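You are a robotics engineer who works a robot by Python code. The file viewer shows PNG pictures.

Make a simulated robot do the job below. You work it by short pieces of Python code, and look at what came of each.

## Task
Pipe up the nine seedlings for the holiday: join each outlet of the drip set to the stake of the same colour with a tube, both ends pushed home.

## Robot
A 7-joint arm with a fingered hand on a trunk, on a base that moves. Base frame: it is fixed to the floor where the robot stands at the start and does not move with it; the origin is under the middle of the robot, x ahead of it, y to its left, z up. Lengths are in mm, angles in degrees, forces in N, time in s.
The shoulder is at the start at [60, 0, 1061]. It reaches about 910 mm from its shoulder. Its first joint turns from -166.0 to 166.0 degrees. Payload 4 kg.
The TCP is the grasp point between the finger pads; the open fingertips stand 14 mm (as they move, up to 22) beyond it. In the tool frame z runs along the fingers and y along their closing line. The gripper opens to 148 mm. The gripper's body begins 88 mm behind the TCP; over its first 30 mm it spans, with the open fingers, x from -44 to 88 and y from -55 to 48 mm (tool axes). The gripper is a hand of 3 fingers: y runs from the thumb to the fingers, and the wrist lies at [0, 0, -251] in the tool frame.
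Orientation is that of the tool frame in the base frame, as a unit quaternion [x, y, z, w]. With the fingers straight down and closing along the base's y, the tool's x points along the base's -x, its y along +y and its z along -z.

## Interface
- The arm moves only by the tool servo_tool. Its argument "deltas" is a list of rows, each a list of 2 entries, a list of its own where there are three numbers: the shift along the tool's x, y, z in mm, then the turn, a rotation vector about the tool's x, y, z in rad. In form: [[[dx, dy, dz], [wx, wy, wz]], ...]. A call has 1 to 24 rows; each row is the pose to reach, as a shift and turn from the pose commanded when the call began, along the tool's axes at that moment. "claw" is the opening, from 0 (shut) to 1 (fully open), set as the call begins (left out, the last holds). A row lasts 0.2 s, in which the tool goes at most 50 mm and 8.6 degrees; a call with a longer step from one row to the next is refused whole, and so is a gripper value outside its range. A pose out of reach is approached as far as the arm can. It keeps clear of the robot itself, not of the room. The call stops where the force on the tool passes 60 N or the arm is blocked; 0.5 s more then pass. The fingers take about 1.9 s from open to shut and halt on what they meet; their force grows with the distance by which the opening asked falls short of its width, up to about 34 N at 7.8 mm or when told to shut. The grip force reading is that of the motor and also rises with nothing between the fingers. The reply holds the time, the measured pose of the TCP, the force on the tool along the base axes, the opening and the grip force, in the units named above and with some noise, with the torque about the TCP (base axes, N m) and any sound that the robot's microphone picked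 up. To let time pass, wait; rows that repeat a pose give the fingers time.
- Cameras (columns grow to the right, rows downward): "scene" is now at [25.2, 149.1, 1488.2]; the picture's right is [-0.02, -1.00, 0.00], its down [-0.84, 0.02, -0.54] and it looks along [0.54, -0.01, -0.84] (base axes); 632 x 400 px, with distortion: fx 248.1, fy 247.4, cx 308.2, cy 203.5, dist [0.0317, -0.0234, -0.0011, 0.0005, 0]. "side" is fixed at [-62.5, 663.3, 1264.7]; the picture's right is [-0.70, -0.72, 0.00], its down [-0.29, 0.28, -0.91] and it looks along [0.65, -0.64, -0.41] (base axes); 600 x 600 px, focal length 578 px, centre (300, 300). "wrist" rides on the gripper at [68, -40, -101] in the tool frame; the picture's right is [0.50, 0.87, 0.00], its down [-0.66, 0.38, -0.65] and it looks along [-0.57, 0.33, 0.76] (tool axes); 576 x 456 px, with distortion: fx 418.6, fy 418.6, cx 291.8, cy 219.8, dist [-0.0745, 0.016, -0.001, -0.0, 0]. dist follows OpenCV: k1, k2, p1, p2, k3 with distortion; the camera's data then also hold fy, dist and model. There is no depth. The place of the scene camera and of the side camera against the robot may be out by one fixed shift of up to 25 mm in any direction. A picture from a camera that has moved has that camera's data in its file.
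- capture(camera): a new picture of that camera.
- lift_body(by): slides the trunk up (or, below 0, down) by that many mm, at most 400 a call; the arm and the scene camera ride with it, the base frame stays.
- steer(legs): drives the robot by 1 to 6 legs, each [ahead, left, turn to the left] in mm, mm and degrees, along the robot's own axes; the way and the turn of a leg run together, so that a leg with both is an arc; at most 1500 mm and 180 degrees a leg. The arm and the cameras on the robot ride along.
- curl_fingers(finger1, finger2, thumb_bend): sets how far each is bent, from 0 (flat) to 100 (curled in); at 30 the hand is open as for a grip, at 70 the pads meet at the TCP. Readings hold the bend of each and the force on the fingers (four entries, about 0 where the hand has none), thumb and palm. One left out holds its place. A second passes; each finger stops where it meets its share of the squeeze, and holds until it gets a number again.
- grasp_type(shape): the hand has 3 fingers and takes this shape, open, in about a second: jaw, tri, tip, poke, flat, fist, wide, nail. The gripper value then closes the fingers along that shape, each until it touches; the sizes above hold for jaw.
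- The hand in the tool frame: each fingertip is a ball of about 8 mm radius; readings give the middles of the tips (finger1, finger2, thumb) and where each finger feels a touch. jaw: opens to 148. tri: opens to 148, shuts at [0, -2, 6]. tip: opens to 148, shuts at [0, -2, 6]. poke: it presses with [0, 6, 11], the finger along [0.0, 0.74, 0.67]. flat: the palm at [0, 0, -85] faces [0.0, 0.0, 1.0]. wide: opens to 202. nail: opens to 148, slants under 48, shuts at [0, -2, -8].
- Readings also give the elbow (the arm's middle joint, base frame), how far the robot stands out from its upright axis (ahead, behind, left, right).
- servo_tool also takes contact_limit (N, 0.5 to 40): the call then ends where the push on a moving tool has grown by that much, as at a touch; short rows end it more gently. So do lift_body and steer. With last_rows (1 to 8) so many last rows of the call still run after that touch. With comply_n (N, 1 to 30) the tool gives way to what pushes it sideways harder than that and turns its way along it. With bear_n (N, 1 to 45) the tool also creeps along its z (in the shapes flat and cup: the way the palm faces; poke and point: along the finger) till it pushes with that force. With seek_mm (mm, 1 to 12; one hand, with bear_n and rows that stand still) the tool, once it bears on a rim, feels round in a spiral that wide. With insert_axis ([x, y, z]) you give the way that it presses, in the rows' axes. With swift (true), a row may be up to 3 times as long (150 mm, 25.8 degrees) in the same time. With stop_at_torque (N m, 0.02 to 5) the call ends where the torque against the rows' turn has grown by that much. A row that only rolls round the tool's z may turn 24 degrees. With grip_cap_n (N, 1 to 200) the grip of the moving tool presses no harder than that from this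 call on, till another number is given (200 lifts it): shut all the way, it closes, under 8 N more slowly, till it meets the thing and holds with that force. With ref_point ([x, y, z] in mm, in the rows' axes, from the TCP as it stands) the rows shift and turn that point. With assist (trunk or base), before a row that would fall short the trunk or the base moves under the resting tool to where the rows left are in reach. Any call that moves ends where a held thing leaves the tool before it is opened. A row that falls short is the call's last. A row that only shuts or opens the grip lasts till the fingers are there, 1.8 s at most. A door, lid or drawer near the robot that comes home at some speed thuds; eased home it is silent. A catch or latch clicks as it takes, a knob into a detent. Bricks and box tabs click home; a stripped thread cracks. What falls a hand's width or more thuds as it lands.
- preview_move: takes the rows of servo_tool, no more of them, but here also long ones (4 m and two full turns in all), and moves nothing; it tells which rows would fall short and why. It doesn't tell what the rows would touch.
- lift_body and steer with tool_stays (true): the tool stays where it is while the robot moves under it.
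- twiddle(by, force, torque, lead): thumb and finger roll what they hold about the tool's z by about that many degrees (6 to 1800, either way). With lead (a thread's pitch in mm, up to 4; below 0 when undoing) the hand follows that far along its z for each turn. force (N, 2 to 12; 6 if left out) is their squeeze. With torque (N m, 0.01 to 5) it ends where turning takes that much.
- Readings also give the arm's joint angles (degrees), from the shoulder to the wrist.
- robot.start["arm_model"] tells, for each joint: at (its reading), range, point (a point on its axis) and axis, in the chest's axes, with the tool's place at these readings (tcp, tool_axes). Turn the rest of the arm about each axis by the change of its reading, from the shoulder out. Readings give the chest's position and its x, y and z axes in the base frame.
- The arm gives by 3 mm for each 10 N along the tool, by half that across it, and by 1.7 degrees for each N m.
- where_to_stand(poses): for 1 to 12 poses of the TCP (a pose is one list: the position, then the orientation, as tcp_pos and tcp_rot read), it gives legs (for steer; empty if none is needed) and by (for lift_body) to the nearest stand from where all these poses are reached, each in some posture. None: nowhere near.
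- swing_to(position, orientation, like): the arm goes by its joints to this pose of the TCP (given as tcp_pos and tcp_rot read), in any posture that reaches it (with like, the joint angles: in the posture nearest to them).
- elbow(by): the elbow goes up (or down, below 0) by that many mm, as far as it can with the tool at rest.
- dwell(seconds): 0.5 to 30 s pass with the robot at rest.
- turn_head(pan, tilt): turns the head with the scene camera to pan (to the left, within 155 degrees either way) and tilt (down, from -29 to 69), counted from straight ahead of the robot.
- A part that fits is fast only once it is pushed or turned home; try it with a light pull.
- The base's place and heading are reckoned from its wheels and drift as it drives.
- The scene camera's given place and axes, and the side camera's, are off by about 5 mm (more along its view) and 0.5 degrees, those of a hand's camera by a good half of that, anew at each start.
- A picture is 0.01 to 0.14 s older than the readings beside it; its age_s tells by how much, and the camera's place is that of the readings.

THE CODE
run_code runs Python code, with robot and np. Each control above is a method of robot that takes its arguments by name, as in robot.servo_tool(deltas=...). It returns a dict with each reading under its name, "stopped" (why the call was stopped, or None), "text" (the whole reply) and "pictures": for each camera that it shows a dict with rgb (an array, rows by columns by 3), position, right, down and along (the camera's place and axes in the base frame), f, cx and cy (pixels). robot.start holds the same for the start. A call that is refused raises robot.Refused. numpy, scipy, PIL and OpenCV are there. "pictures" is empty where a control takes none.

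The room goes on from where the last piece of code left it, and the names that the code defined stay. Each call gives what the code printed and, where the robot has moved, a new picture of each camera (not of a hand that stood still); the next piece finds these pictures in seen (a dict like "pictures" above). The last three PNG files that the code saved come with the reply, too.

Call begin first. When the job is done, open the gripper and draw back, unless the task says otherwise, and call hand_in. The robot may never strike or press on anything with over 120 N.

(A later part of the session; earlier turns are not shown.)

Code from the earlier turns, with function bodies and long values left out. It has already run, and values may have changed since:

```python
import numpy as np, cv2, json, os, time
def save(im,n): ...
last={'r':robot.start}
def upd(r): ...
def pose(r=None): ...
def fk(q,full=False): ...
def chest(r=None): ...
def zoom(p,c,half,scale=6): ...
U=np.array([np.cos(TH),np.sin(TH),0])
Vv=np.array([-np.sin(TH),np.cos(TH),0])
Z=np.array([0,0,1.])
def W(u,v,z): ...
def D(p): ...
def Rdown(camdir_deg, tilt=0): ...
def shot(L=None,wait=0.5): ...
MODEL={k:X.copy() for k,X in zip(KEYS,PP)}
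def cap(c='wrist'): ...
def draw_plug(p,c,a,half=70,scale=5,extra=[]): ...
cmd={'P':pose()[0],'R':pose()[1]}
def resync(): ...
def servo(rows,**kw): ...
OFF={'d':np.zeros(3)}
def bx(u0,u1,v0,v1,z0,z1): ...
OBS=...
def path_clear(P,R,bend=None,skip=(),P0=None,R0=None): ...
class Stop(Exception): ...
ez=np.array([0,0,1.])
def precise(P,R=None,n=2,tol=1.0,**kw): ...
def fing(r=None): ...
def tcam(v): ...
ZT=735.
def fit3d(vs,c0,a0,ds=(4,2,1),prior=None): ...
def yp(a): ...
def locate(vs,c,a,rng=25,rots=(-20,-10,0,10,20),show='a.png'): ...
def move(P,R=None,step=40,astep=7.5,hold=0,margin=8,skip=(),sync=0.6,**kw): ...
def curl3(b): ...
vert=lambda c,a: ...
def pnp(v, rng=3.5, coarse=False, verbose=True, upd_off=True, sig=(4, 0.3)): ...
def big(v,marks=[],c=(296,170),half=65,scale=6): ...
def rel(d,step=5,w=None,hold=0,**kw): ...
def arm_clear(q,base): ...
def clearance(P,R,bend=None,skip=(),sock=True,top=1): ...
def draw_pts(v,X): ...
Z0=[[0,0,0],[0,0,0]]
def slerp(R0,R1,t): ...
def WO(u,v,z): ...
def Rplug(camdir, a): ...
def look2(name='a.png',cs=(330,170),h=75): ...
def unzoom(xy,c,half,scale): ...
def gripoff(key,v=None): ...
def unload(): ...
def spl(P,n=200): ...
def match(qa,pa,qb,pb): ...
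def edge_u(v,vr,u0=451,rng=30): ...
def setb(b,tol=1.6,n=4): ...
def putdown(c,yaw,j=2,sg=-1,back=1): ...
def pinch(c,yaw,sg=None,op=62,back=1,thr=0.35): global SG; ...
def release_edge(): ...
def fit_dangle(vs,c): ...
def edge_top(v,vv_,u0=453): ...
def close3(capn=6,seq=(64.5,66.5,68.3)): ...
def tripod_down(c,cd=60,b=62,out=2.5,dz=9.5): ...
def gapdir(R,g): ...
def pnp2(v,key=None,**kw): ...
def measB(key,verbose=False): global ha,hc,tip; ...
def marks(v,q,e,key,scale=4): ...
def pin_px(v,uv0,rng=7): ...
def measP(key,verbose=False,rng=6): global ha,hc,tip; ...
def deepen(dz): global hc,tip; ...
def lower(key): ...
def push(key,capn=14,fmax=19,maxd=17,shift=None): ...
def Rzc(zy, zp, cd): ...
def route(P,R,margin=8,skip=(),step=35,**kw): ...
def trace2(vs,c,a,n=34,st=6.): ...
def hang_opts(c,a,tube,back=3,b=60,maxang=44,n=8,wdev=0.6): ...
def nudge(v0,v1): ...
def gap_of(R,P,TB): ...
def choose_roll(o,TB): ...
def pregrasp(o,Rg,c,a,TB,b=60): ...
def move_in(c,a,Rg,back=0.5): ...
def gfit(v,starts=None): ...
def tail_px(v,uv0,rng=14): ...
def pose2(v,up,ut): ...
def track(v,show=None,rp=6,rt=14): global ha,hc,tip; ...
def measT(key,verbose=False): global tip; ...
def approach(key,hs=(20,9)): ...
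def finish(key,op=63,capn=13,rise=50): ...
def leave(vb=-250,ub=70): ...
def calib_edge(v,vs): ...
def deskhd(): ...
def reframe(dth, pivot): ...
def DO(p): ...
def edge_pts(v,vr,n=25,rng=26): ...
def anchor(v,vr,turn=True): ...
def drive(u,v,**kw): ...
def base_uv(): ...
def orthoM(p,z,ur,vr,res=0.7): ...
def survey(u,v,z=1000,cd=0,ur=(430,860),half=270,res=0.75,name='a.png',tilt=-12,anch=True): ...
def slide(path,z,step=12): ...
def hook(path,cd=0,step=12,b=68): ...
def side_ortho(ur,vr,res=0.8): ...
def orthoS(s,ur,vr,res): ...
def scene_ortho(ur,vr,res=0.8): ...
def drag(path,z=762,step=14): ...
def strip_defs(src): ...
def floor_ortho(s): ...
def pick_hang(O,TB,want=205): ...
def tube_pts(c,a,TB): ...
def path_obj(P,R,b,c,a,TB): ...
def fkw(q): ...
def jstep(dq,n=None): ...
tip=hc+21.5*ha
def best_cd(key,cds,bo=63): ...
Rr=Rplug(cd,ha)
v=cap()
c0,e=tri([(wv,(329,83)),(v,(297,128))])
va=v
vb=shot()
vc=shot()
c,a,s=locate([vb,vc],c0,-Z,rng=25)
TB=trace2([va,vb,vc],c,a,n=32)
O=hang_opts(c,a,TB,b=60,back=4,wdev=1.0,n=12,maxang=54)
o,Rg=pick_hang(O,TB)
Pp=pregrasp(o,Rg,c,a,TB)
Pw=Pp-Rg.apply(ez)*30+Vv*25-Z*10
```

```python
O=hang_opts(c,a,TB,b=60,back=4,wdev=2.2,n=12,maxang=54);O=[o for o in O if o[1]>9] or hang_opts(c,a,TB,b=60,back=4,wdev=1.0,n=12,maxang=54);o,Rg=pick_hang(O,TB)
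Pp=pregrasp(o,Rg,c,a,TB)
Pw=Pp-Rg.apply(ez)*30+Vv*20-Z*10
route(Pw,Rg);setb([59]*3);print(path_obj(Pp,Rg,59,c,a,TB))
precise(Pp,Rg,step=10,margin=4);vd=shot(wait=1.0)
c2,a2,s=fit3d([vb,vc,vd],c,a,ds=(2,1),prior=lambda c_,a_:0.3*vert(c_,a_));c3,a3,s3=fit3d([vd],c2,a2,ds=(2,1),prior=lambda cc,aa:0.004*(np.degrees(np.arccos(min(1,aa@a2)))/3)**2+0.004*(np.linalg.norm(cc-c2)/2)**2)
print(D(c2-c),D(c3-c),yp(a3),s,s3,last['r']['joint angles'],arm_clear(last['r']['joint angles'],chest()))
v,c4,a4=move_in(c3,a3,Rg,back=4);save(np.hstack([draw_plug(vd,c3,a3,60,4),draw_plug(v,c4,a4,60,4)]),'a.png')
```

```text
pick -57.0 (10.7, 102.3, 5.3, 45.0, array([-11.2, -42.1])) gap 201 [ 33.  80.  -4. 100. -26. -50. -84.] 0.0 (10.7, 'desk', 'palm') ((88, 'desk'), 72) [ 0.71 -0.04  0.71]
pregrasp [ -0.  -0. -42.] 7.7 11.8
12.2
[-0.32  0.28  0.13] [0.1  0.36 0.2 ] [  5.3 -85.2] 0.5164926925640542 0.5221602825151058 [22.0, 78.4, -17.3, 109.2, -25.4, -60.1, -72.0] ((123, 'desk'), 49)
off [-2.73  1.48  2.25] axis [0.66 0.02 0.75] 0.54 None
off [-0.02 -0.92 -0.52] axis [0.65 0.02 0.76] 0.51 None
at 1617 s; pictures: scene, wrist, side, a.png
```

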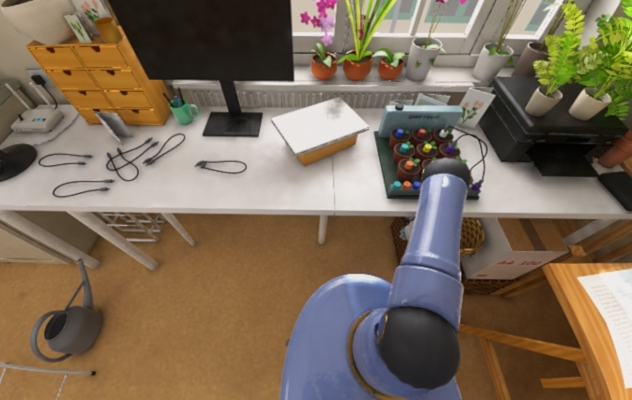

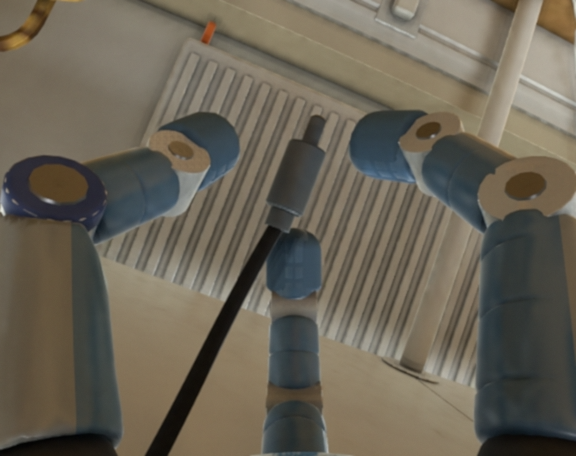

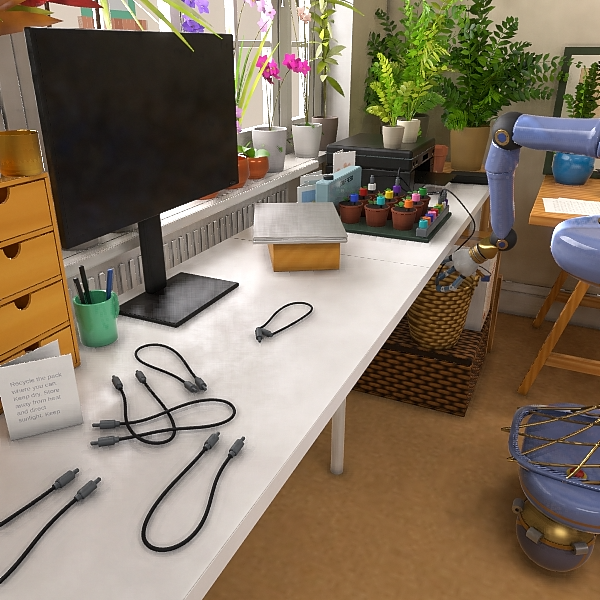

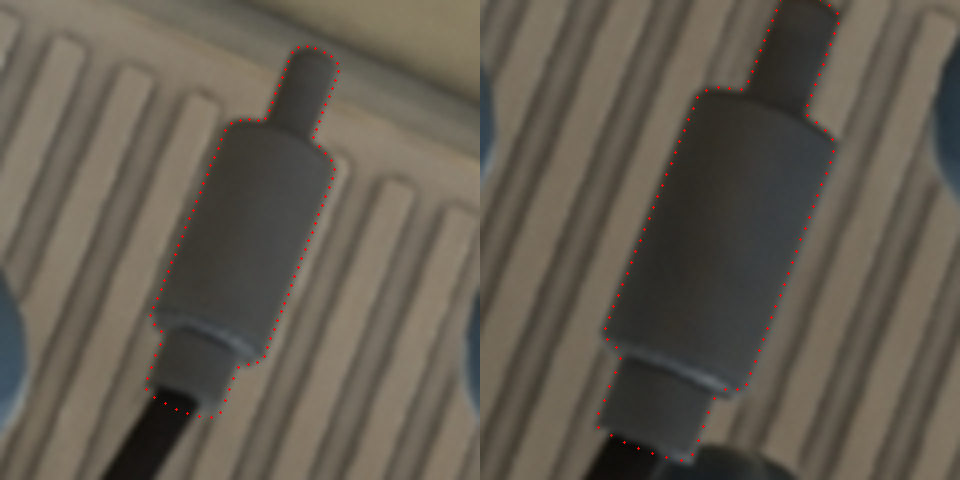

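```python
ims=[]
for b in (62.5,64.5,66,67.5):
    curl3(b);fing();ims.append(big(cap(),half=65,scale=3))
servo([Z0]*2,claw=0,grip_cap_n=4);servo([Z0]*2,claw=0,grip_cap_n=6);fing()
v=shot();hc,ha,s=gfit(v);ims.append(big(v,half=65,scale=3));ims.append(draw_plug(tcam(v),hc,ha,65,3))
save(np.vstack([np.hstack(ims[:3]),np.hstack(ims[3:])]),'a.png')
```

```text
bend [62.0, 62.0, 62.0] tips [[20.0, 11.0, 6.6], [-18.9, 11.2, 5.6], [-0.2, -22.9, 6.5]] touch None ff [0.0, 0.0, 0.1, 0.1, 0.0, 0.0] F [-0.4, -0.1, -0.3] gf 0.1
  bend [64.0, 64.0, 64.0] tips [[17.2, 10.7, 6.1], [-15.6, 9.4, 6.0], [0.2, -19.4, 6.5]] touch None ff [0.0, 0.1, 0.1, 0.1, 0.0, 0.0] F [0.1, -1.2, 0.4] gf 0.1
  bend [66.0, 66.0, 66.0] tips [[14.0, 8.1, 6.4], [-14.5, 8.0, 6.2], [0.4, -15.1, 5.6]] touch None ff [0.1, 0.1, 0.1, 0.1, 0.0, 0.0] F [-0.7, -0.2, -0.3] gf 0.1
  bend [67.0, 67.0, 67.0] tips [[12.0, 7.6, 7.0], [-11.1, 7.1, 6.3], [0.1, -12.4, 5.8]] touch [[5.5, 3.3, 7.5], [-5.5, 3.9, 6.1], [1.0, -7.2, 6.9]] ff [1.2, 0.6, 0.0, 0.0, 1.1, 0.0] F [-0.5, 0.4, -0.8] gf 1.9
  bend [68.0, 67.0, 67.0] tips [[10.2, 6.0, 6.0], [-10.8, 6.2, 5.7], [0.1, -12.4, 5.8]] touch [[5.8, 2.5, 8.4], [-6.5, 4.5, 7.3], [0.6, -6.5, 7.6]] ff [3.8, 3.1, 0.0, 0.0, 3.6, 0.0] F [-0.1, -1.0, -0.3] gf 4.5
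hc [0.65 0.18 4.88] ha [-0.11  0.01  0.99] tilt 6 s 0.21 stations [0.1 1.5 0.8] d [11.8 12.2 12.6]
at 1624 s; pictures: scene, wrist, side, a.png
```

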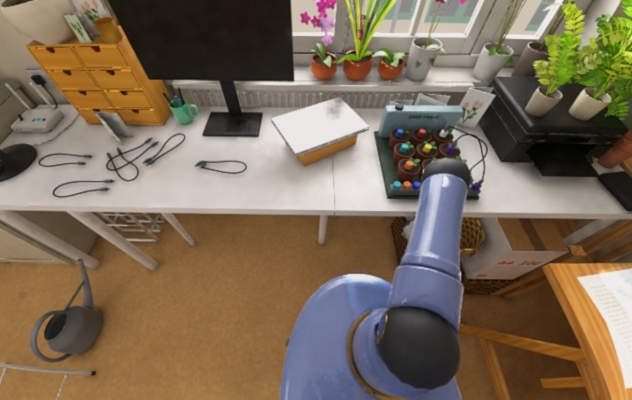

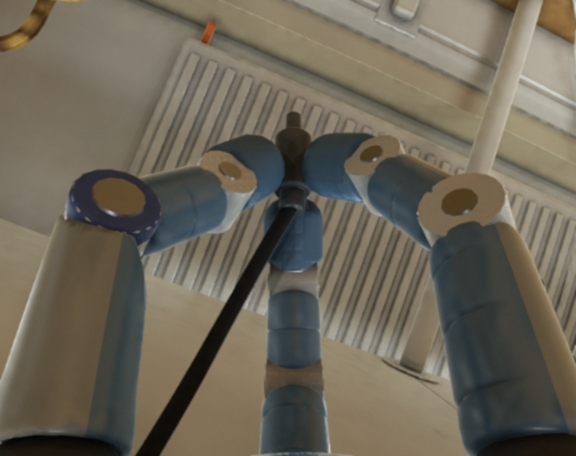

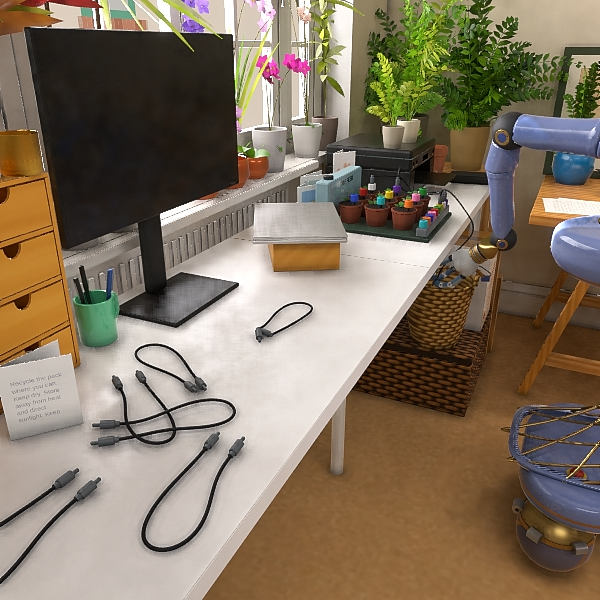

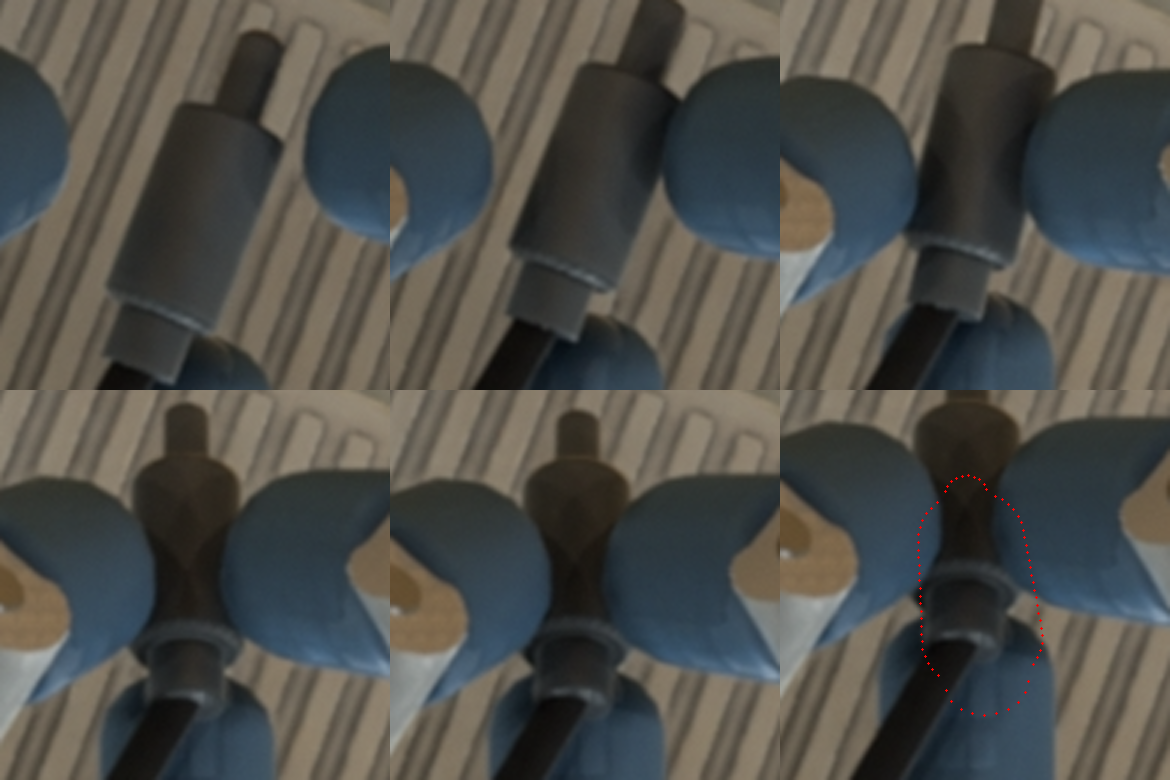

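```python
up=unzoom((578-390,425-390),(296,170),65,3);ut=unzoom((572-390,700-390),(296,170),65,3)
cost,hc,ha,d=pose2(v,up,ut);print(cost,hc,ha,d);track(v,show='a.png')
```

```text
0.6948205583212581 [ 2.91 -2.42 14.73] [ 0.28 -0.14  0.95] [12.37 11.73 11.19]
track 0.74 0.54 hc [ 2.67 -2.01 18.99] ha [ 0.18 -0.1   0.98] d [12.3 11.9 11.6] st [-11.7 -16.7 -12.4]
at 1624 s; pictures: a.png
```

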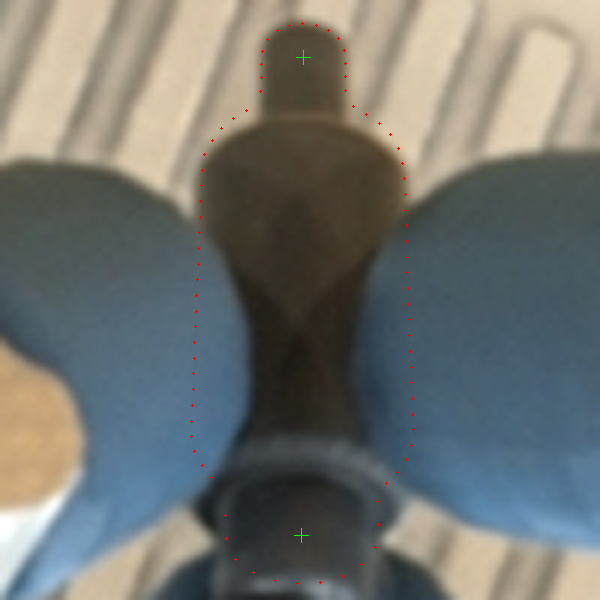

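```python
curl3(65.5);rel(cmd['R'].apply([0.35,-0.1,0.93])*6.5,step=2,hold=3);ims=[big(cap(),half=65,scale=3)]
for b in (66.3,67.5): curl3(b)
servo([Z0]*2,claw=0,grip_cap_n=4);servo([Z0]*2,claw=0,grip_cap_n=6);fing()
v=shot();ims.append(big(v,half=65,scale=3))
ST=[(np.array([x,-0.6*x,6+dz]),np.array(aa,float)) for dz,x in((-1,0),(3,1),(7,2)) for aa in ((0,0,1),(0.3,-0.15,0.94))]
hc,ha,s=gfit(v,ST);ims.append(draw_plug(tcam(v),hc,ha,65,3));save(np.hstack(ims),'a.png');print(clearance(*pose()))
```

```text
bend [67.0, 67.0, 66.0] tips [[10.7, 6.0, 6.1], [-11.3, 6.1, 5.9], [-0.2, -14.5, 5.6]] touch [[7.1, 2.0, 8.2], [-6.2, 2.8, 5.5], [1.1, -7.8, 6.7]] ff [3.3, 3.7, 0.0, 0.0, 3.8, 0.0] F [0.6, -1.0, -0.4] gf 4.2
hc [ 3.71 -3.35 11.53] ha [ 0.44 -0.21  0.87] tilt 29 s 0.29 stations [ -3.5 -13.5  -4.6] d [12.4 12.8 12.4]
(9.3, 'desk', 'palm')
at 1630 s; pictures: scene, wrist, side, a.png
```

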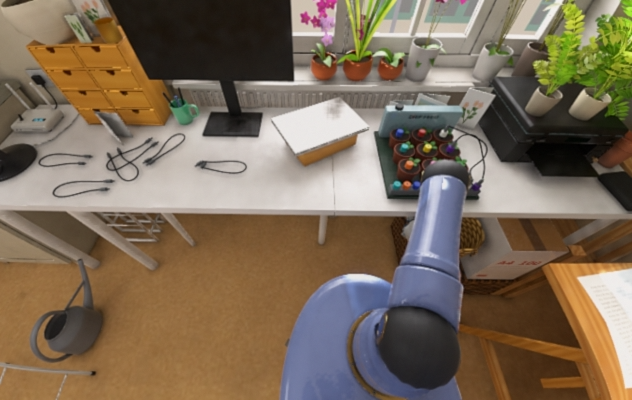

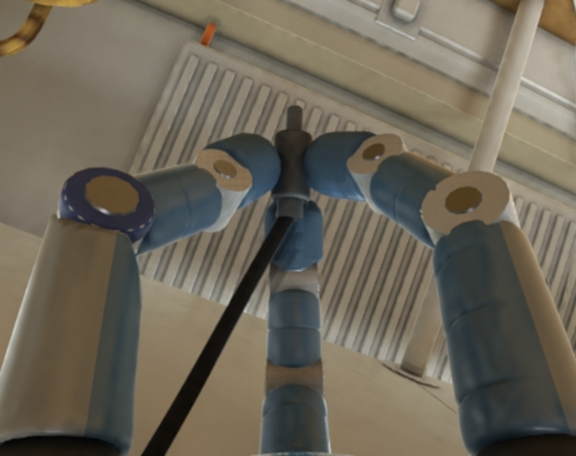

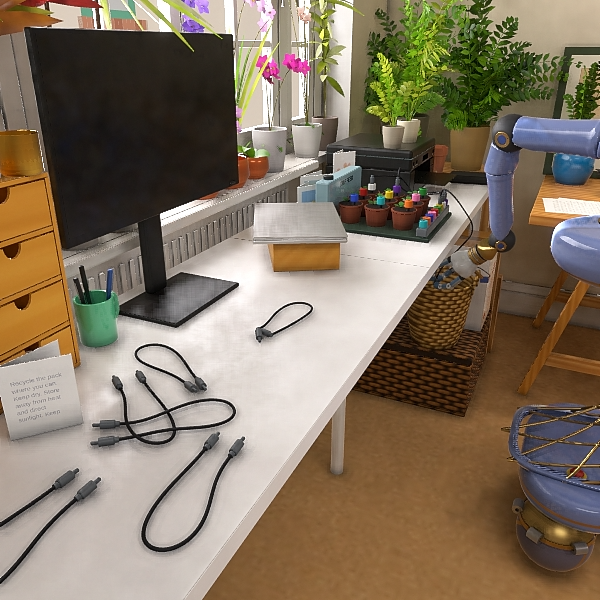

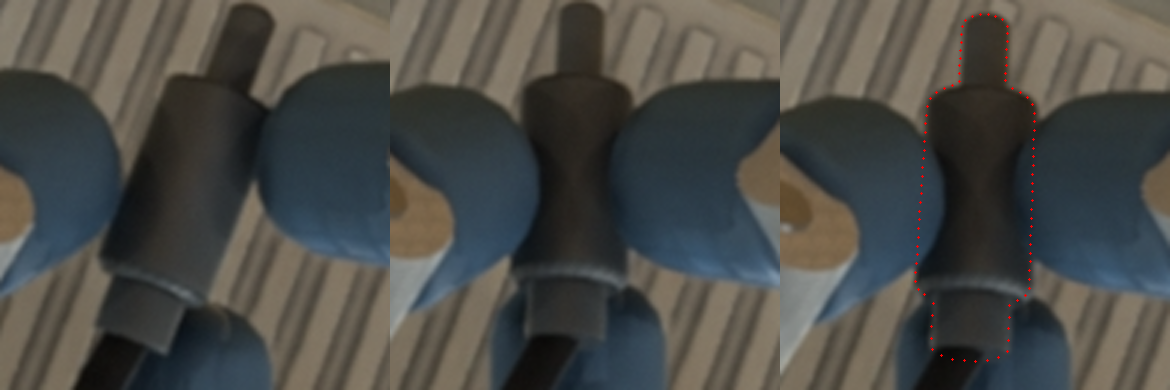

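```python
def ikpos(P,q,iters=15):
    c_,Rc=chest();Pt=Rc.T@(P-c_);q=np.array(q,float)
    for it in range(iters):
        p,Rm,pts,axs=fk(q,True);J=np.cross(axs[:4],p-pts[:4]).T
        q[:4]+=np.degrees(J.T@np.linalg.solve(J@J.T+50*np.eye(3),Pt-p))
    return q
def wmove(P,w,margin=10,nchunk=3,step=22,dry=False):
    # TCP straight to P while joints 5,6,7 go to w
    for ch in range(nchunk):
        if not dry: resync()
        if ch==0 or not dry: q=np.array(last['r']['joint angles'],float);Pm,Rm_=pose();P0,R0_=fkw(q);dP=Pm-P0
        else: P0,R0_=fkw(q);Pm=P0+dP
        fr=1/(nchunk-ch);Pe=Pm+(P-Pm)*fr;we=q[4:]+(np.array(w,float)-q[4:])*fr
        n=int(max(2,np.ceil(np.linalg.norm(Pe-Pm)/step),np.ceil(np.abs(we-q[4:]).max()/5)));rows=[];qq=q.copy();cl=(999,)
        for k in range(1,n+1):
            qq[4:]=q[4:]+(we-q[4:])*k/n;qq=ikpos(Pm+(Pe-Pm)*k/n-dP,qq);Pk,Rk=fkw(qq)
            cl=min(cl,clearance(Pk+dP,Rk));rows.append([R0_.inv().apply(Pk-P0).tolist(),(R0_.inv()*Rk).as_rotvec().tolist()])
        if dry: q=qq;print(np.round(qq),cl,yp(Rk.apply(ez)),arm_clear(qq,chest()));continue
        if cl[0]<margin: raise Stop('wmove clear %s'%(cl,))
        servo(rows);resync();print(last['r']['joint angles'],DO(pose()[0]).round(),yp(pose()[1].apply(ez)),last['r']['stopped'])
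Ra=cmd['R']
route(cmd['P']-Ra.apply(ez)*30-U*12,Ra,step=12,margin=6)
route(WO(415,-1055,600),slerp(Ra,Rzc(-20,-60,40),0.7),step=15);fing();print(last['r']['joint angles'],arm_clear(last['r']['joint angles'],chest()))
wmove(WO(375,-1030,790),[0,20,-60],dry=True)
```

```text
bend [67.0, 67.0, 66.0] tips [[10.7, 6.0, 6.1], [-11.3, 6.1, 5.9], [-1.1, -13.9, 4.3]] touch [[6.6, 1.8, 7.8], [-6.5, 3.7, 6.2], [0.0, -8.3, 6.1]] ff [3.8, 3.5, 0.1, 0.0, 4.9, 0.0] F [-0.4, 0.1, -0.7] gf 4.4
[13.4, 76.6, -24.5, 115.4, -27.7, -52.5, -80.2] ((139, 'desk'), 36)
[  7.  60. -23. 123. -18. -28. -73.] (12.3, 'desk', 'f1_0') [-39.7 -63.1] ((153, 'desk'), 63)
[  3.  48. -23. 124.  -9.  -4. -67.] (12.2, 'desk', 'f1_0') [-65.4 -68.3] ((195, 'desk'), 123)
[  2.  38. -25. 120.   0.  20. -60.] (37.6, 'desk', 'f1_1') [-94.3 -74.2] ((232, 'pots'), 194)
at 1633 s; pictures: scene, wrist, side
```

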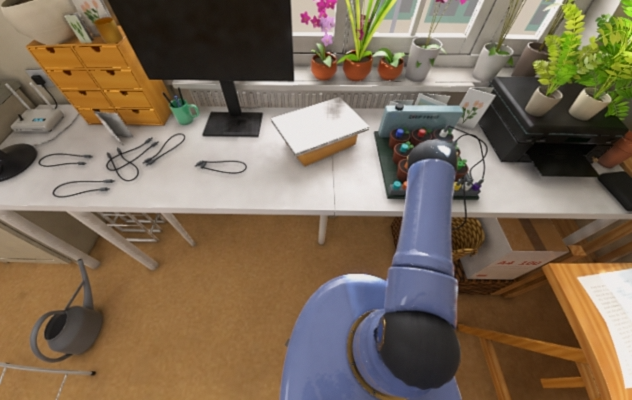

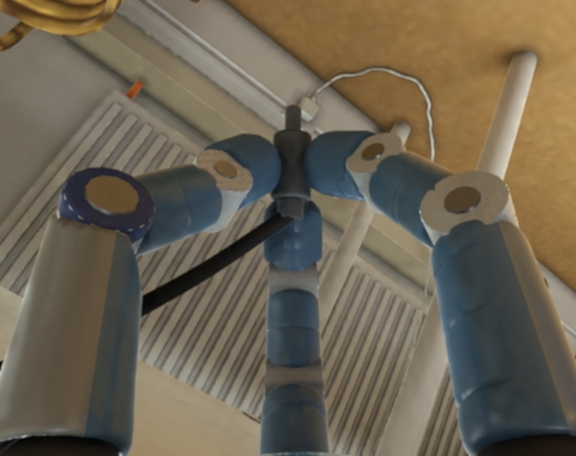

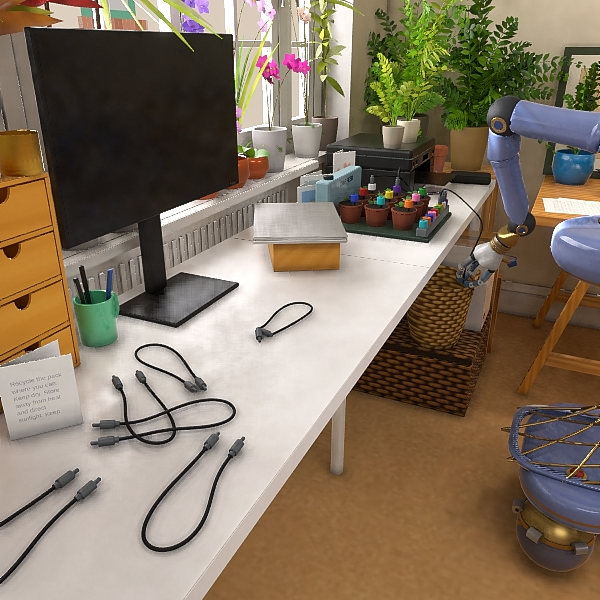

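```python
route(WO(385,-1040,610),cmd['R'],step=15)
wmove(WO(370,-1000,800),[0,20,-55]);fing()
route(WO(480,-890,830),Rdown(-30),step=20);v=shot();fing();print(last['r']['joint angles'])
hc,ha,s=gfit(v,[(hc,ha)]+ST[3:]);save(draw_plug(tcam(v),hc,ha,65,4),'a.png')
```

```text
[4.9, 58.4, -23.8, 129.1, -18.3, -31.9, -72.0] [  380. -1027.   673.] [-37.5 -63.4] None
[0.1, 44.5, -23.7, 128.9, -10.4, -5.9, -62.4] [  376. -1014.   738.] [-62.3 -68.8] None
[-0.5, 34.3, -23.7, 123.4, -2.0, 19.9, -53.2] [  373. -1000.   801.] [-90.1 -75.4] None
  bend [68.0, 68.0, 66.0] tips [[10.7, 6.0, 6.1], [-11.3, 6.1, 5.9], [-1.1, -13.9, 4.3]] touch [[7.0, 2.5, 6.4], [-7.0, 3.8, 5.5], [1.0, -8.5, 6.8]] ff [3.8, 3.0, 0.1, 0.1, 3.4, 0.0] F [1.1, -0.5, -0.7] gf 4.5
  bend [68.0, 68.0, 66.0] tips [[10.7, 6.0, 6.1], [-11.3, 6.1, 5.9], [-1.1, -13.9, 4.3]] touch [[7.3, 2.2, 6.2], [-6.9, 3.5, 6.0], [1.1, -10.0, 7.1]] ff [3.8, 3.2, 0.1, 0.0, 3.3, 0.0] F [0.1, -0.3, -0.2] gf 4.2
[0.0, 37.2, -13.1, 102.7, 12.2, 41.5, -49.5]
hc [ 3.45 -3.97 11.71] ha [ 0.43 -0.25  0.87] tilt 30 s 0.58 stations [ -4.2 -13.9  -5.9] d [12.9 12.7 11.8]
at 1641 s; pictures: scene, wrist, side, a.png
```

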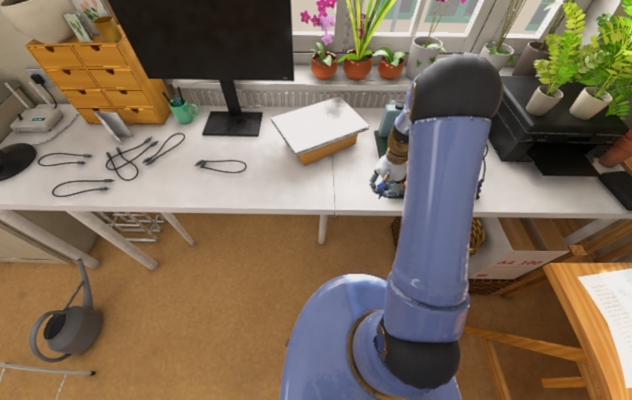

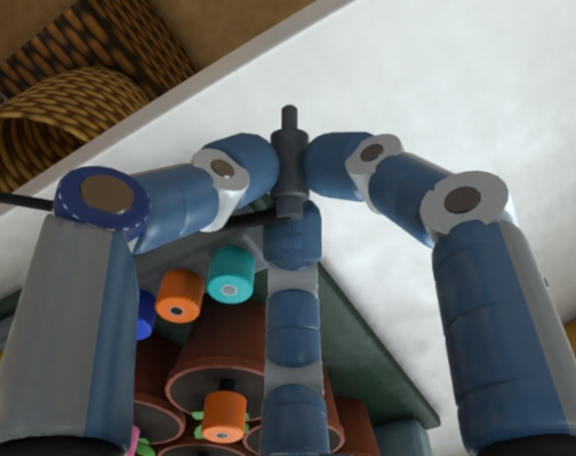

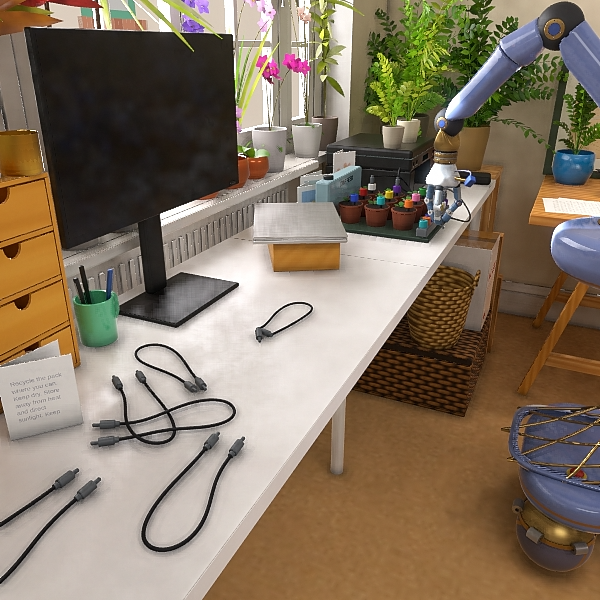

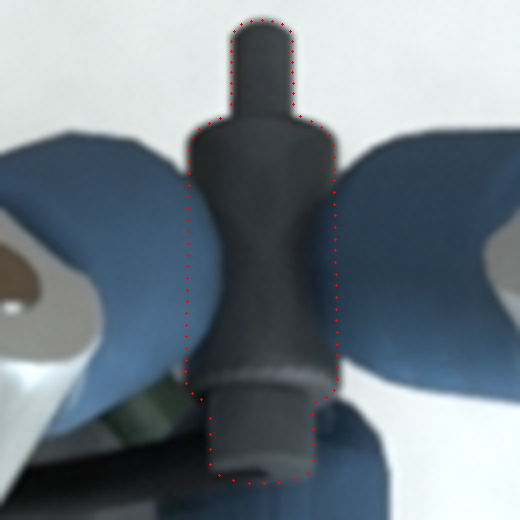

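```python
def reseat(uv,cd,stn=-2.5,bl=67,n=5):
    global hc,ha,tip
    tip=hc+21.5*ha;T=np.array(last['r']['fingertips']);s0=float(((T-hc)@ha).mean());G0=hc+s0*ha;G1=np.array([0,0,6.])
    Rr=Rplug(cd,ha);X=WO(uv[0],uv[1],ZT);P=X-Rr.apply(tip);print('clear',clearance(P,Rr,top=2))
    route(P+Z*30,Rr,step=15);precise(P+Z*6,Rr,step=6,skip=['desk'])
    r=move(P-Z*5,Rr,step=1,contact_limit=1.5,skip=['desk']);print('touch',D(pose()[0]-P),r['stopped'])
    Pm,Rm_=pose();X=Pm+Rm_.apply(tip);dP=cmd['P']-Pm;curl3(bl);fing();ims=[big(cap(),half=65,scale=3)]
    for k in range(1,n+1):
        t=k/n;R=slerp(Rr,Rdown(cd),t);G=G0*(1-t)+G1*t;h=21.5-(s0*(1-t)+stn*t)
        Pn=X+Z*h-R.apply(G)+dP;rel(Pn-cmd['P'],w=(R*cmd['R'].inv()).as_rotvec(),step=2,hold=1)
        if k in(2,n): ims.append(big(cap(),half=65,scale=3));fing()
    curl3(67.8);servo([Z0]*2,claw=0,grip_cap_n=4);servo([Z0]*2,claw=0,grip_cap_n=6);fing()
    rel(Z*30,step=6);v=shot();hc,ha,s=gfit(v,ST);tip=hc+21.5*ha;ims.append(draw_plug(tcam(v),hc,ha,65,3));save(np.hstack(ims),'a.png');return v
v=reseat((490,-865),-30)
```

```text
clear [(17.0, 'desk', 'f2_2'), (55.1, 'tray', 'f1_2')]
touch [-1.21  1.02  0.17] stopped in row 7: the force on the tool changed by as much as was asked; the commanded pose now lies on the row's line, as far along as the tool got
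  bend [66.0, 67.0, 66.0] tips [[12.8, 7.4, 6.1], [-11.8, 5.6, 5.8], [0.4, -14.2, 5.6]] touch [None, [-5.5, 2.8, 5.8], [0.8, -8.4, 6.4]] ff [0.1, 2.0, 0.0, 0.0, 1.8, 0.0] F [-0.3, 0.4, 1.3] gf 2.4
  bend [66.0, 67.0, 68.0] tips [[12.2, 6.6, 6.8], [-10.3, 8.1, 5.5], [0.2, -13.8, 6.1]] touch [[7.3, 2.8, 6.8], [-4.5, 4.3, 3.7], [1.5, -7.3, 6.7]] ff [1.9, 0.4, 0.0, 0.0, 1.6, 0.0] F [-0.3, -0.5, 1.4] gf 2.4
  bend [68.0, 68.0, 67.0] tips [[11.2, 5.9, 6.2], [-9.6, 6.9, 6.5], [-0.2, -14.6, 6.2]] touch [[6.6, 1.7, 7.1], [-3.5, 1.4, 4.9], [0.7, -8.3, 6.3]] ff [2.2, 0.6, 0.1, 0.1, 1.8, 0.0] F [-0.4, -0.3, 2.3] gf 2.3
  bend [69.0, 68.0, 66.0] tips [[8.7, 4.6, 4.9], [-10.6, 6.5, 5.9], [0.3, -13.8, 6.5]] touch [[3.6, 1.8, 7.7], [-6.7, 1.6, 4.6], [-0.5, -8.8, 6.1]] ff [3.2, 3.6, 0.0, 0.0, 4.0, 0.1] F [0.8, 0.3, 0.5] gf 4.0
hc [-0.61 -2.41  8.72] ha [0.21 0.06 0.97] tilt 13 s 0.52 stations [-1.3 -4.3 -2.7] d [12.2 13.  11.3]
at 1656 s; pictures: scene, wrist, side, a.png
```

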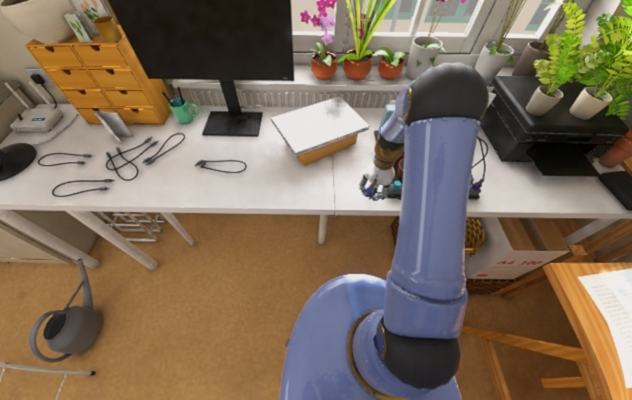

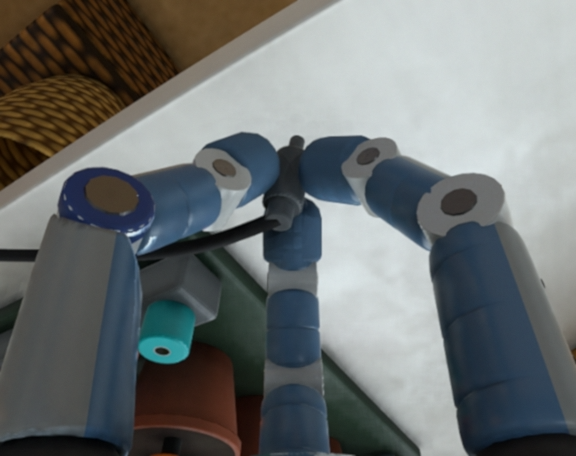

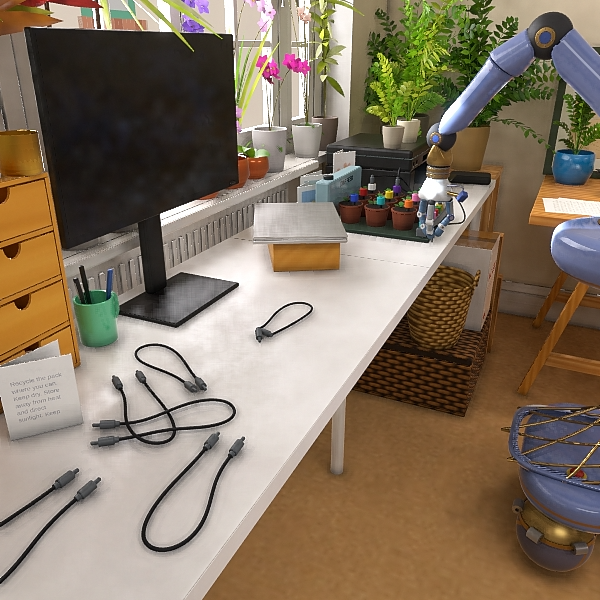

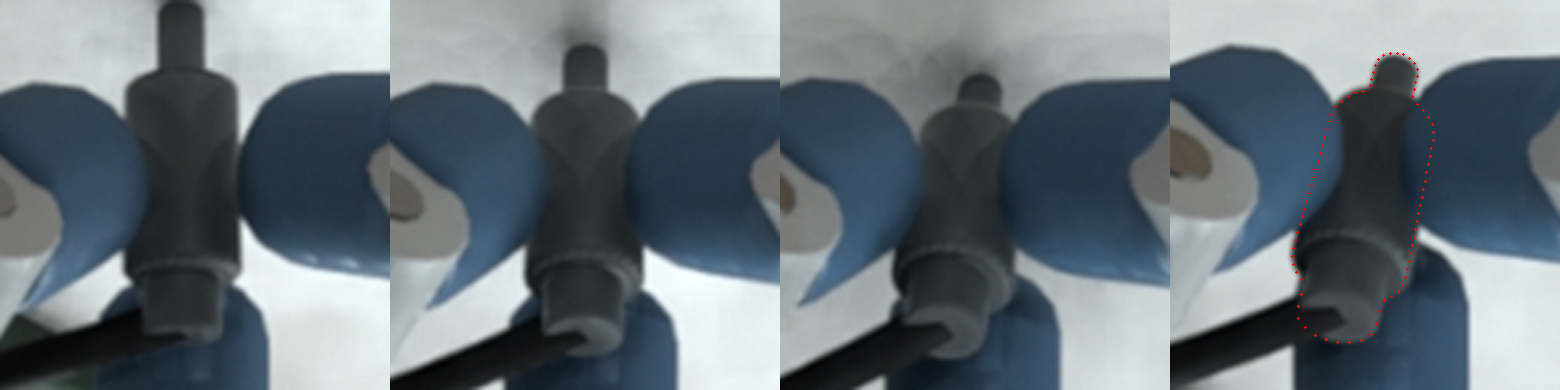

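```python
key='s_yellow'
route(WO(450,-950,860),Rdown(-30),step=25);route(WO(430,-1120,960),Rdown(-30),step=25);route(WO(520,-1200,1020),Rdown(-30),step=25)
drive(135,-890,tool_stays=True);fing();print(last['r']['joint angles'])
route(WO(640,-1170,1010),Rdown(-30),step=25)
Rr=Rplug(-30,ha);route(MODEL[key]+OFF['d']+Z*80-Rr.apply(tip),Rr,step=20)
v=shot();q,n=pnp(v,coarse=True);print(D(OFF['d']));look2('b.png');best_cd(key,range(-60,1,15),60)
```

```text
>> ['out of reach, approached as far as the arm can: row 6 (row 6: the arm is stretched; short by 8.0 mm and 0.0 degrees)']
  move: stopped None err 9.9 0.4
base [ -24.03 -800.09] 18.7 None
  bend [69.0, 68.0, 66.0] tips [[9.2, 5.3, 5.4], [-11.0, 6.7, 6.2], [0.3, -13.8, 6.5]] touch [[3.4, 1.4, 7.4], [-6.0, 2.7, 5.7], [-0.9, -8.1, 6.4]] ff [3.5, 4.3, 0.1, 0.1, 3.6, 0.0] F [-0.3, -0.8, -0.2] gf 3.9
[37.5, 69.3, -10.4, 3.2, 10.3, 107.4, -68.0]
  >> ['out of reach, approached as far as the arm can: row 1 (row 1: the arm is stretched; short by 18.0 mm and 0.0 degrees)']
  move: stopped None err 124.1 0.1
[36.7, 65.4, -8.9, 11.3, 8.5, 103.4, -68.4]
Traceback (most recent call last):
  File "code237", line 4, in <module>
    route(WO(640,-1170,1010),Rdown(-30),step=25)
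    ~~~~~^^^^^^^^^^^^^^^^^^^^^^^^^^^^^^^^^^^^^^^
  File "code163", line 5, in route
    if c[0]>=lim: return move(P,R,step=step,margin=None,**kw)
                         ~~~~^^^^^^^^^^^^^^^^^^^^^^^^^^^^^^^^
  File "code51", line 42, in move
    if r['stopped'] or e>15 or ea>5: print(r['joint angles']);raise Stop('move failed')
                                                              ^^^^^^^^^^^^^^^^^^^^^^^^^
Stop: move failed
at 1663 s; pictures: scene, wrist, side
```

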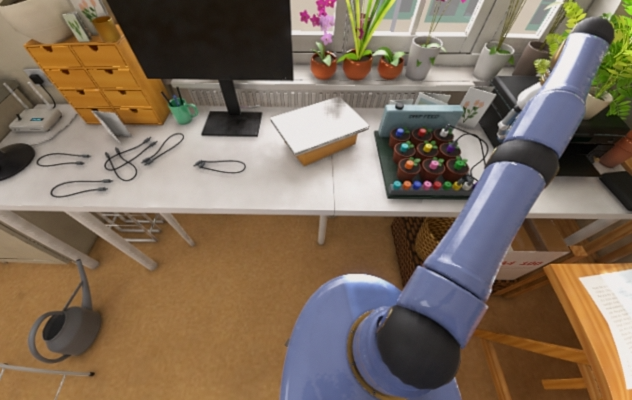

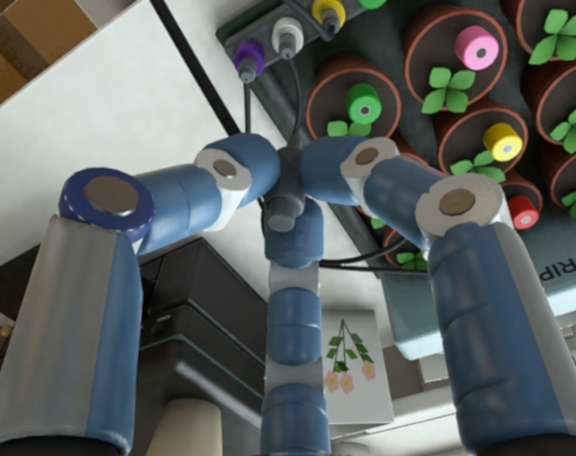

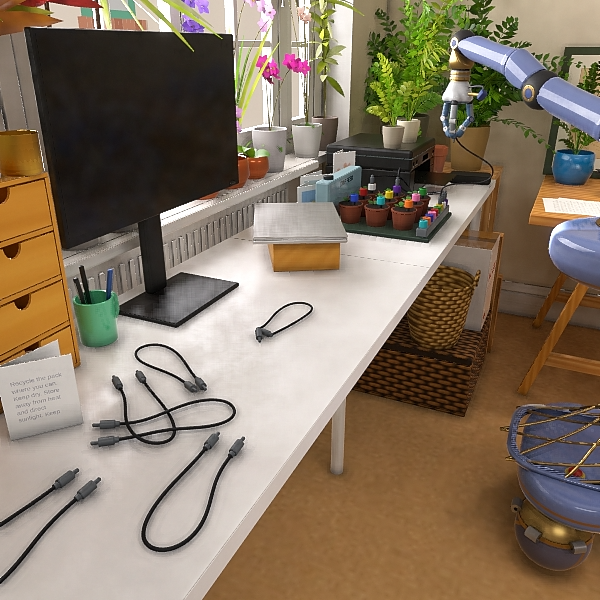

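```python
resync();route(WO(450,-1150,980),Rdown(-30),step=15);print(last['r']['joint angles'])
drive(135,-890,tool_stays=True);fing();print(last['r']['joint angles'],base_uv())
if base_uv()[0]<100: raise Stop('base')
route(WO(520,-1230,1000),Rdown(-30),step=25);ims=[zoom(cap('scene'),(430,150),100,3)]
route(WO(640,-1210,990),Rdown(-30),step=25);ims.append(zoom(cap('scene'),(430,150),100,3))
save(np.hstack(ims),'a.png');look2('b.png')
```

```text
[31.3, 36.8, -11.6, 72.1, 7.5, 71.6, -72.9]
base [ 142.51 -866.76] 18.6 None
  bend [69.0, 68.0, 67.0] tips [[9.2, 5.3, 5.4], [-8.8, 7.3, 5.9], [0.3, -13.8, 6.5]] touch [[4.5, 2.2, 5.8], [-6.1, 3.0, 4.7], [-1.0, -7.8, 6.2]] ff [3.6, 4.2, 0.0, 0.1, 4.0, 0.1] F [-0.3, -0.1, 0.0] gf 4.1
[32.4, 7.6, -14.5, 116.2, 2.4, 56.4, -78.0] [ 128.51 -881.76]
at 1673 s; pictures: scene, wrist, side, a.png, b.png
```

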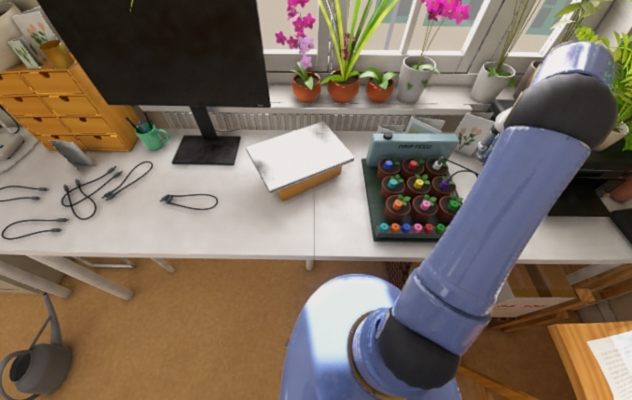

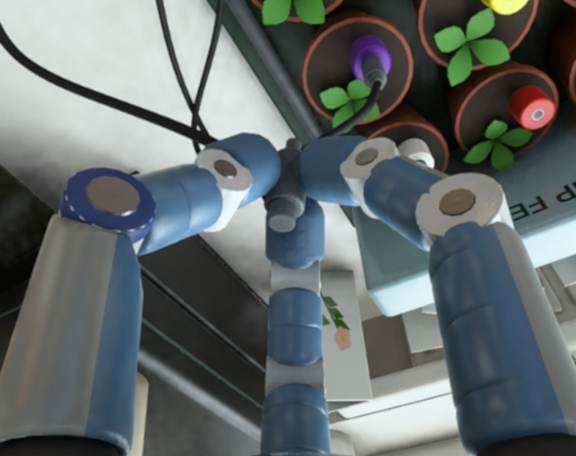

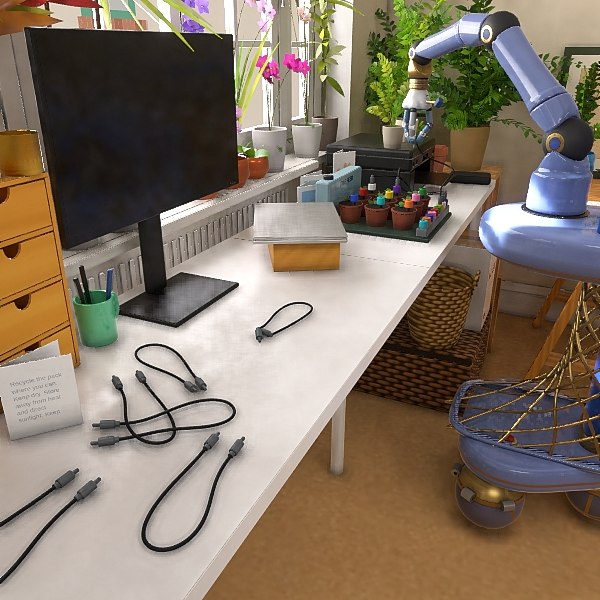

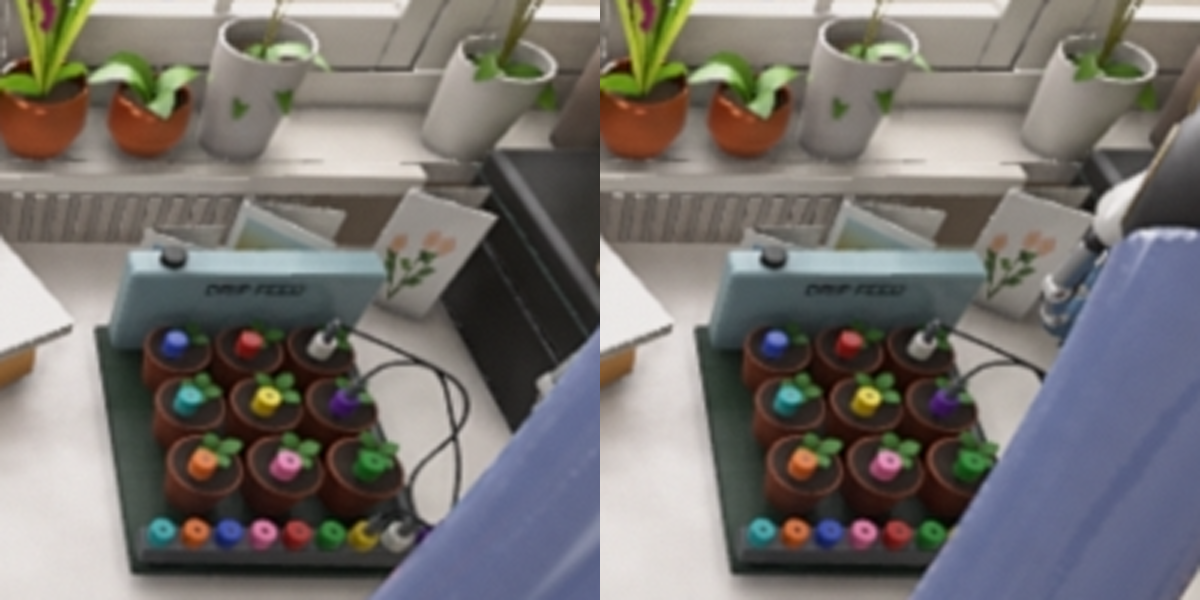

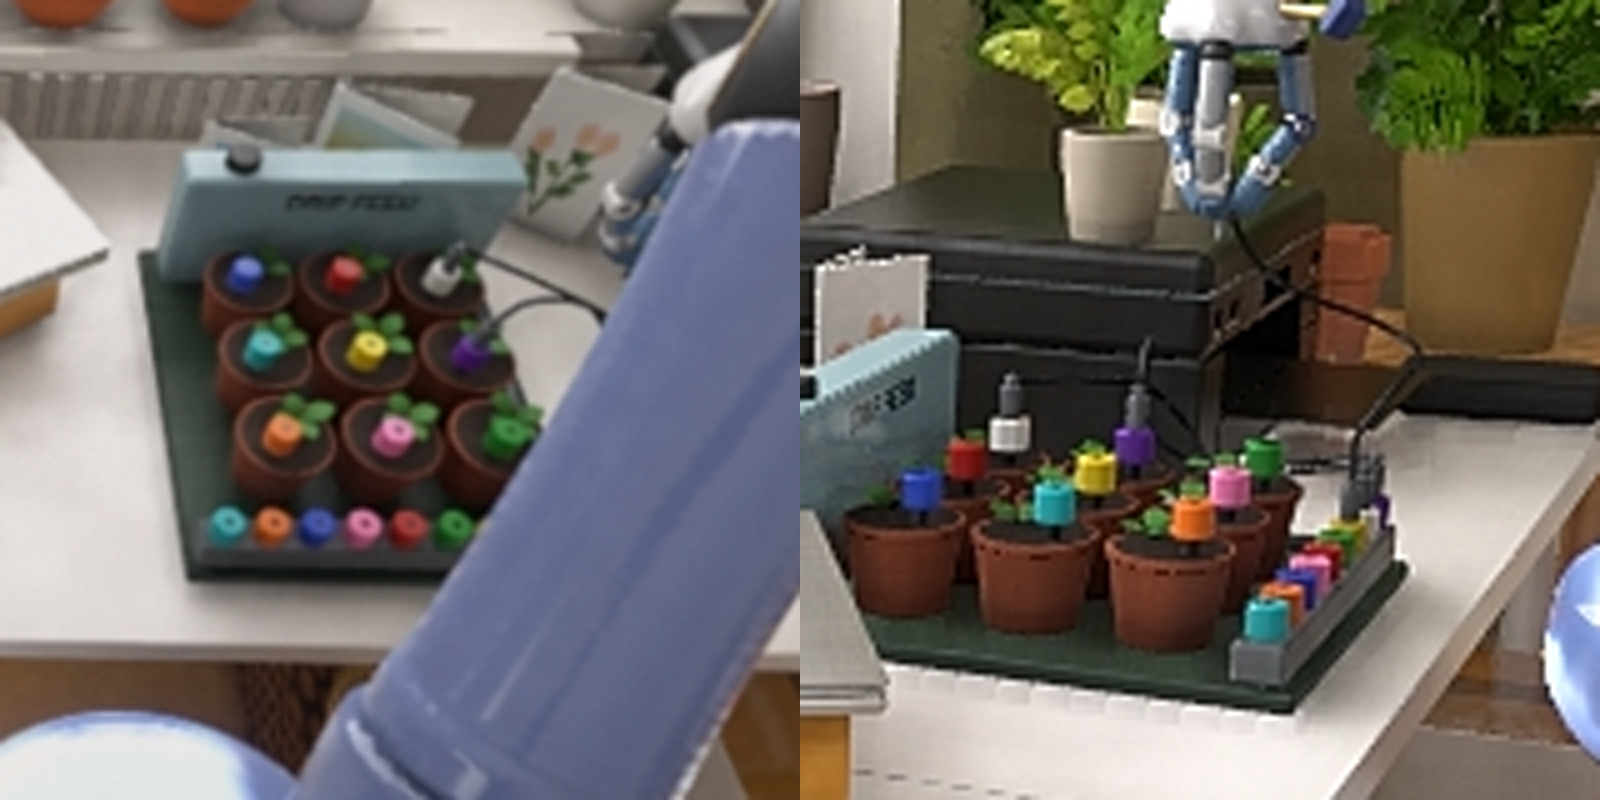

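```python
Rr=Rplug(-30,ha);route(MODEL[key]+OFF['d']+Z*75-Rr.apply(tip),Rr,step=20)
v=shot();q,n=pnp(v,coarse=True);print(D(OFF['d']));hc,ha,s=gfit(v,[(hc,ha)]);tip=hc+21.5*ha;track(v,show='a.png');look2('b.png');best_cd(key,range(-60,1,15),60)
```

```text
coarse [16.  3.  0.] 1.8
pnp n 2 inl 2 med 0.04 dx [-0.08 -3.47 -0.27] [-0.15  0.06  0.58]
[15.37  6.23  0.  ]
hc [-0.52 -2.48  7.56] ha [0.15 0.02 0.99] tilt 9 s 0.41 stations [-0.5 -2.7 -1.1] d [12.6 12.6 11.3]
track 0.77 0.92 hc [-0.7  -2.06  8.05] ha [0.16 0.03 0.99] d [12.6 12.2 11.8] st [-0.8 -3.2 -1.7]
-60 [(28.1, 'pots', 'f0_2'), (47.9, 's_cyan', 'f0_1')] (26.0, 'pots', 'f0_2') [ 13.  -5.  50. -15.] 0.0
-45 [(28.1, 'pots', 'f0_2'), (43.2, 's_cyan', 'f0_1')] (26.0, 'pots', 'f0_2') [ 14.  -6.  46. -30.] 0.0
-30 [(28.1, 'pots', 'f0_2'), (41.6, 's_cyan', 'f0_1')] (26.0, 'pots', 'f0_2') [ 16.  -6.  42. -45.] 0.0
-15 [(28.1, 'pots', 'f0_2'), (43.3, 's_cyan', 'f0_1')] (26.0, 'pots', 'f0_2') [ 18.  -5.  40. -61.] 0.0
0 [(28.1, 'pots', 'f0_2'), (47.7, 's_cyan', 'f0_1')] (26.0, 'pots', 'f0_2') [ 21.  -5.  38. -78.] 0.0
at 1676 s; pictures: scene, wrist, side, a.png, b.png
```

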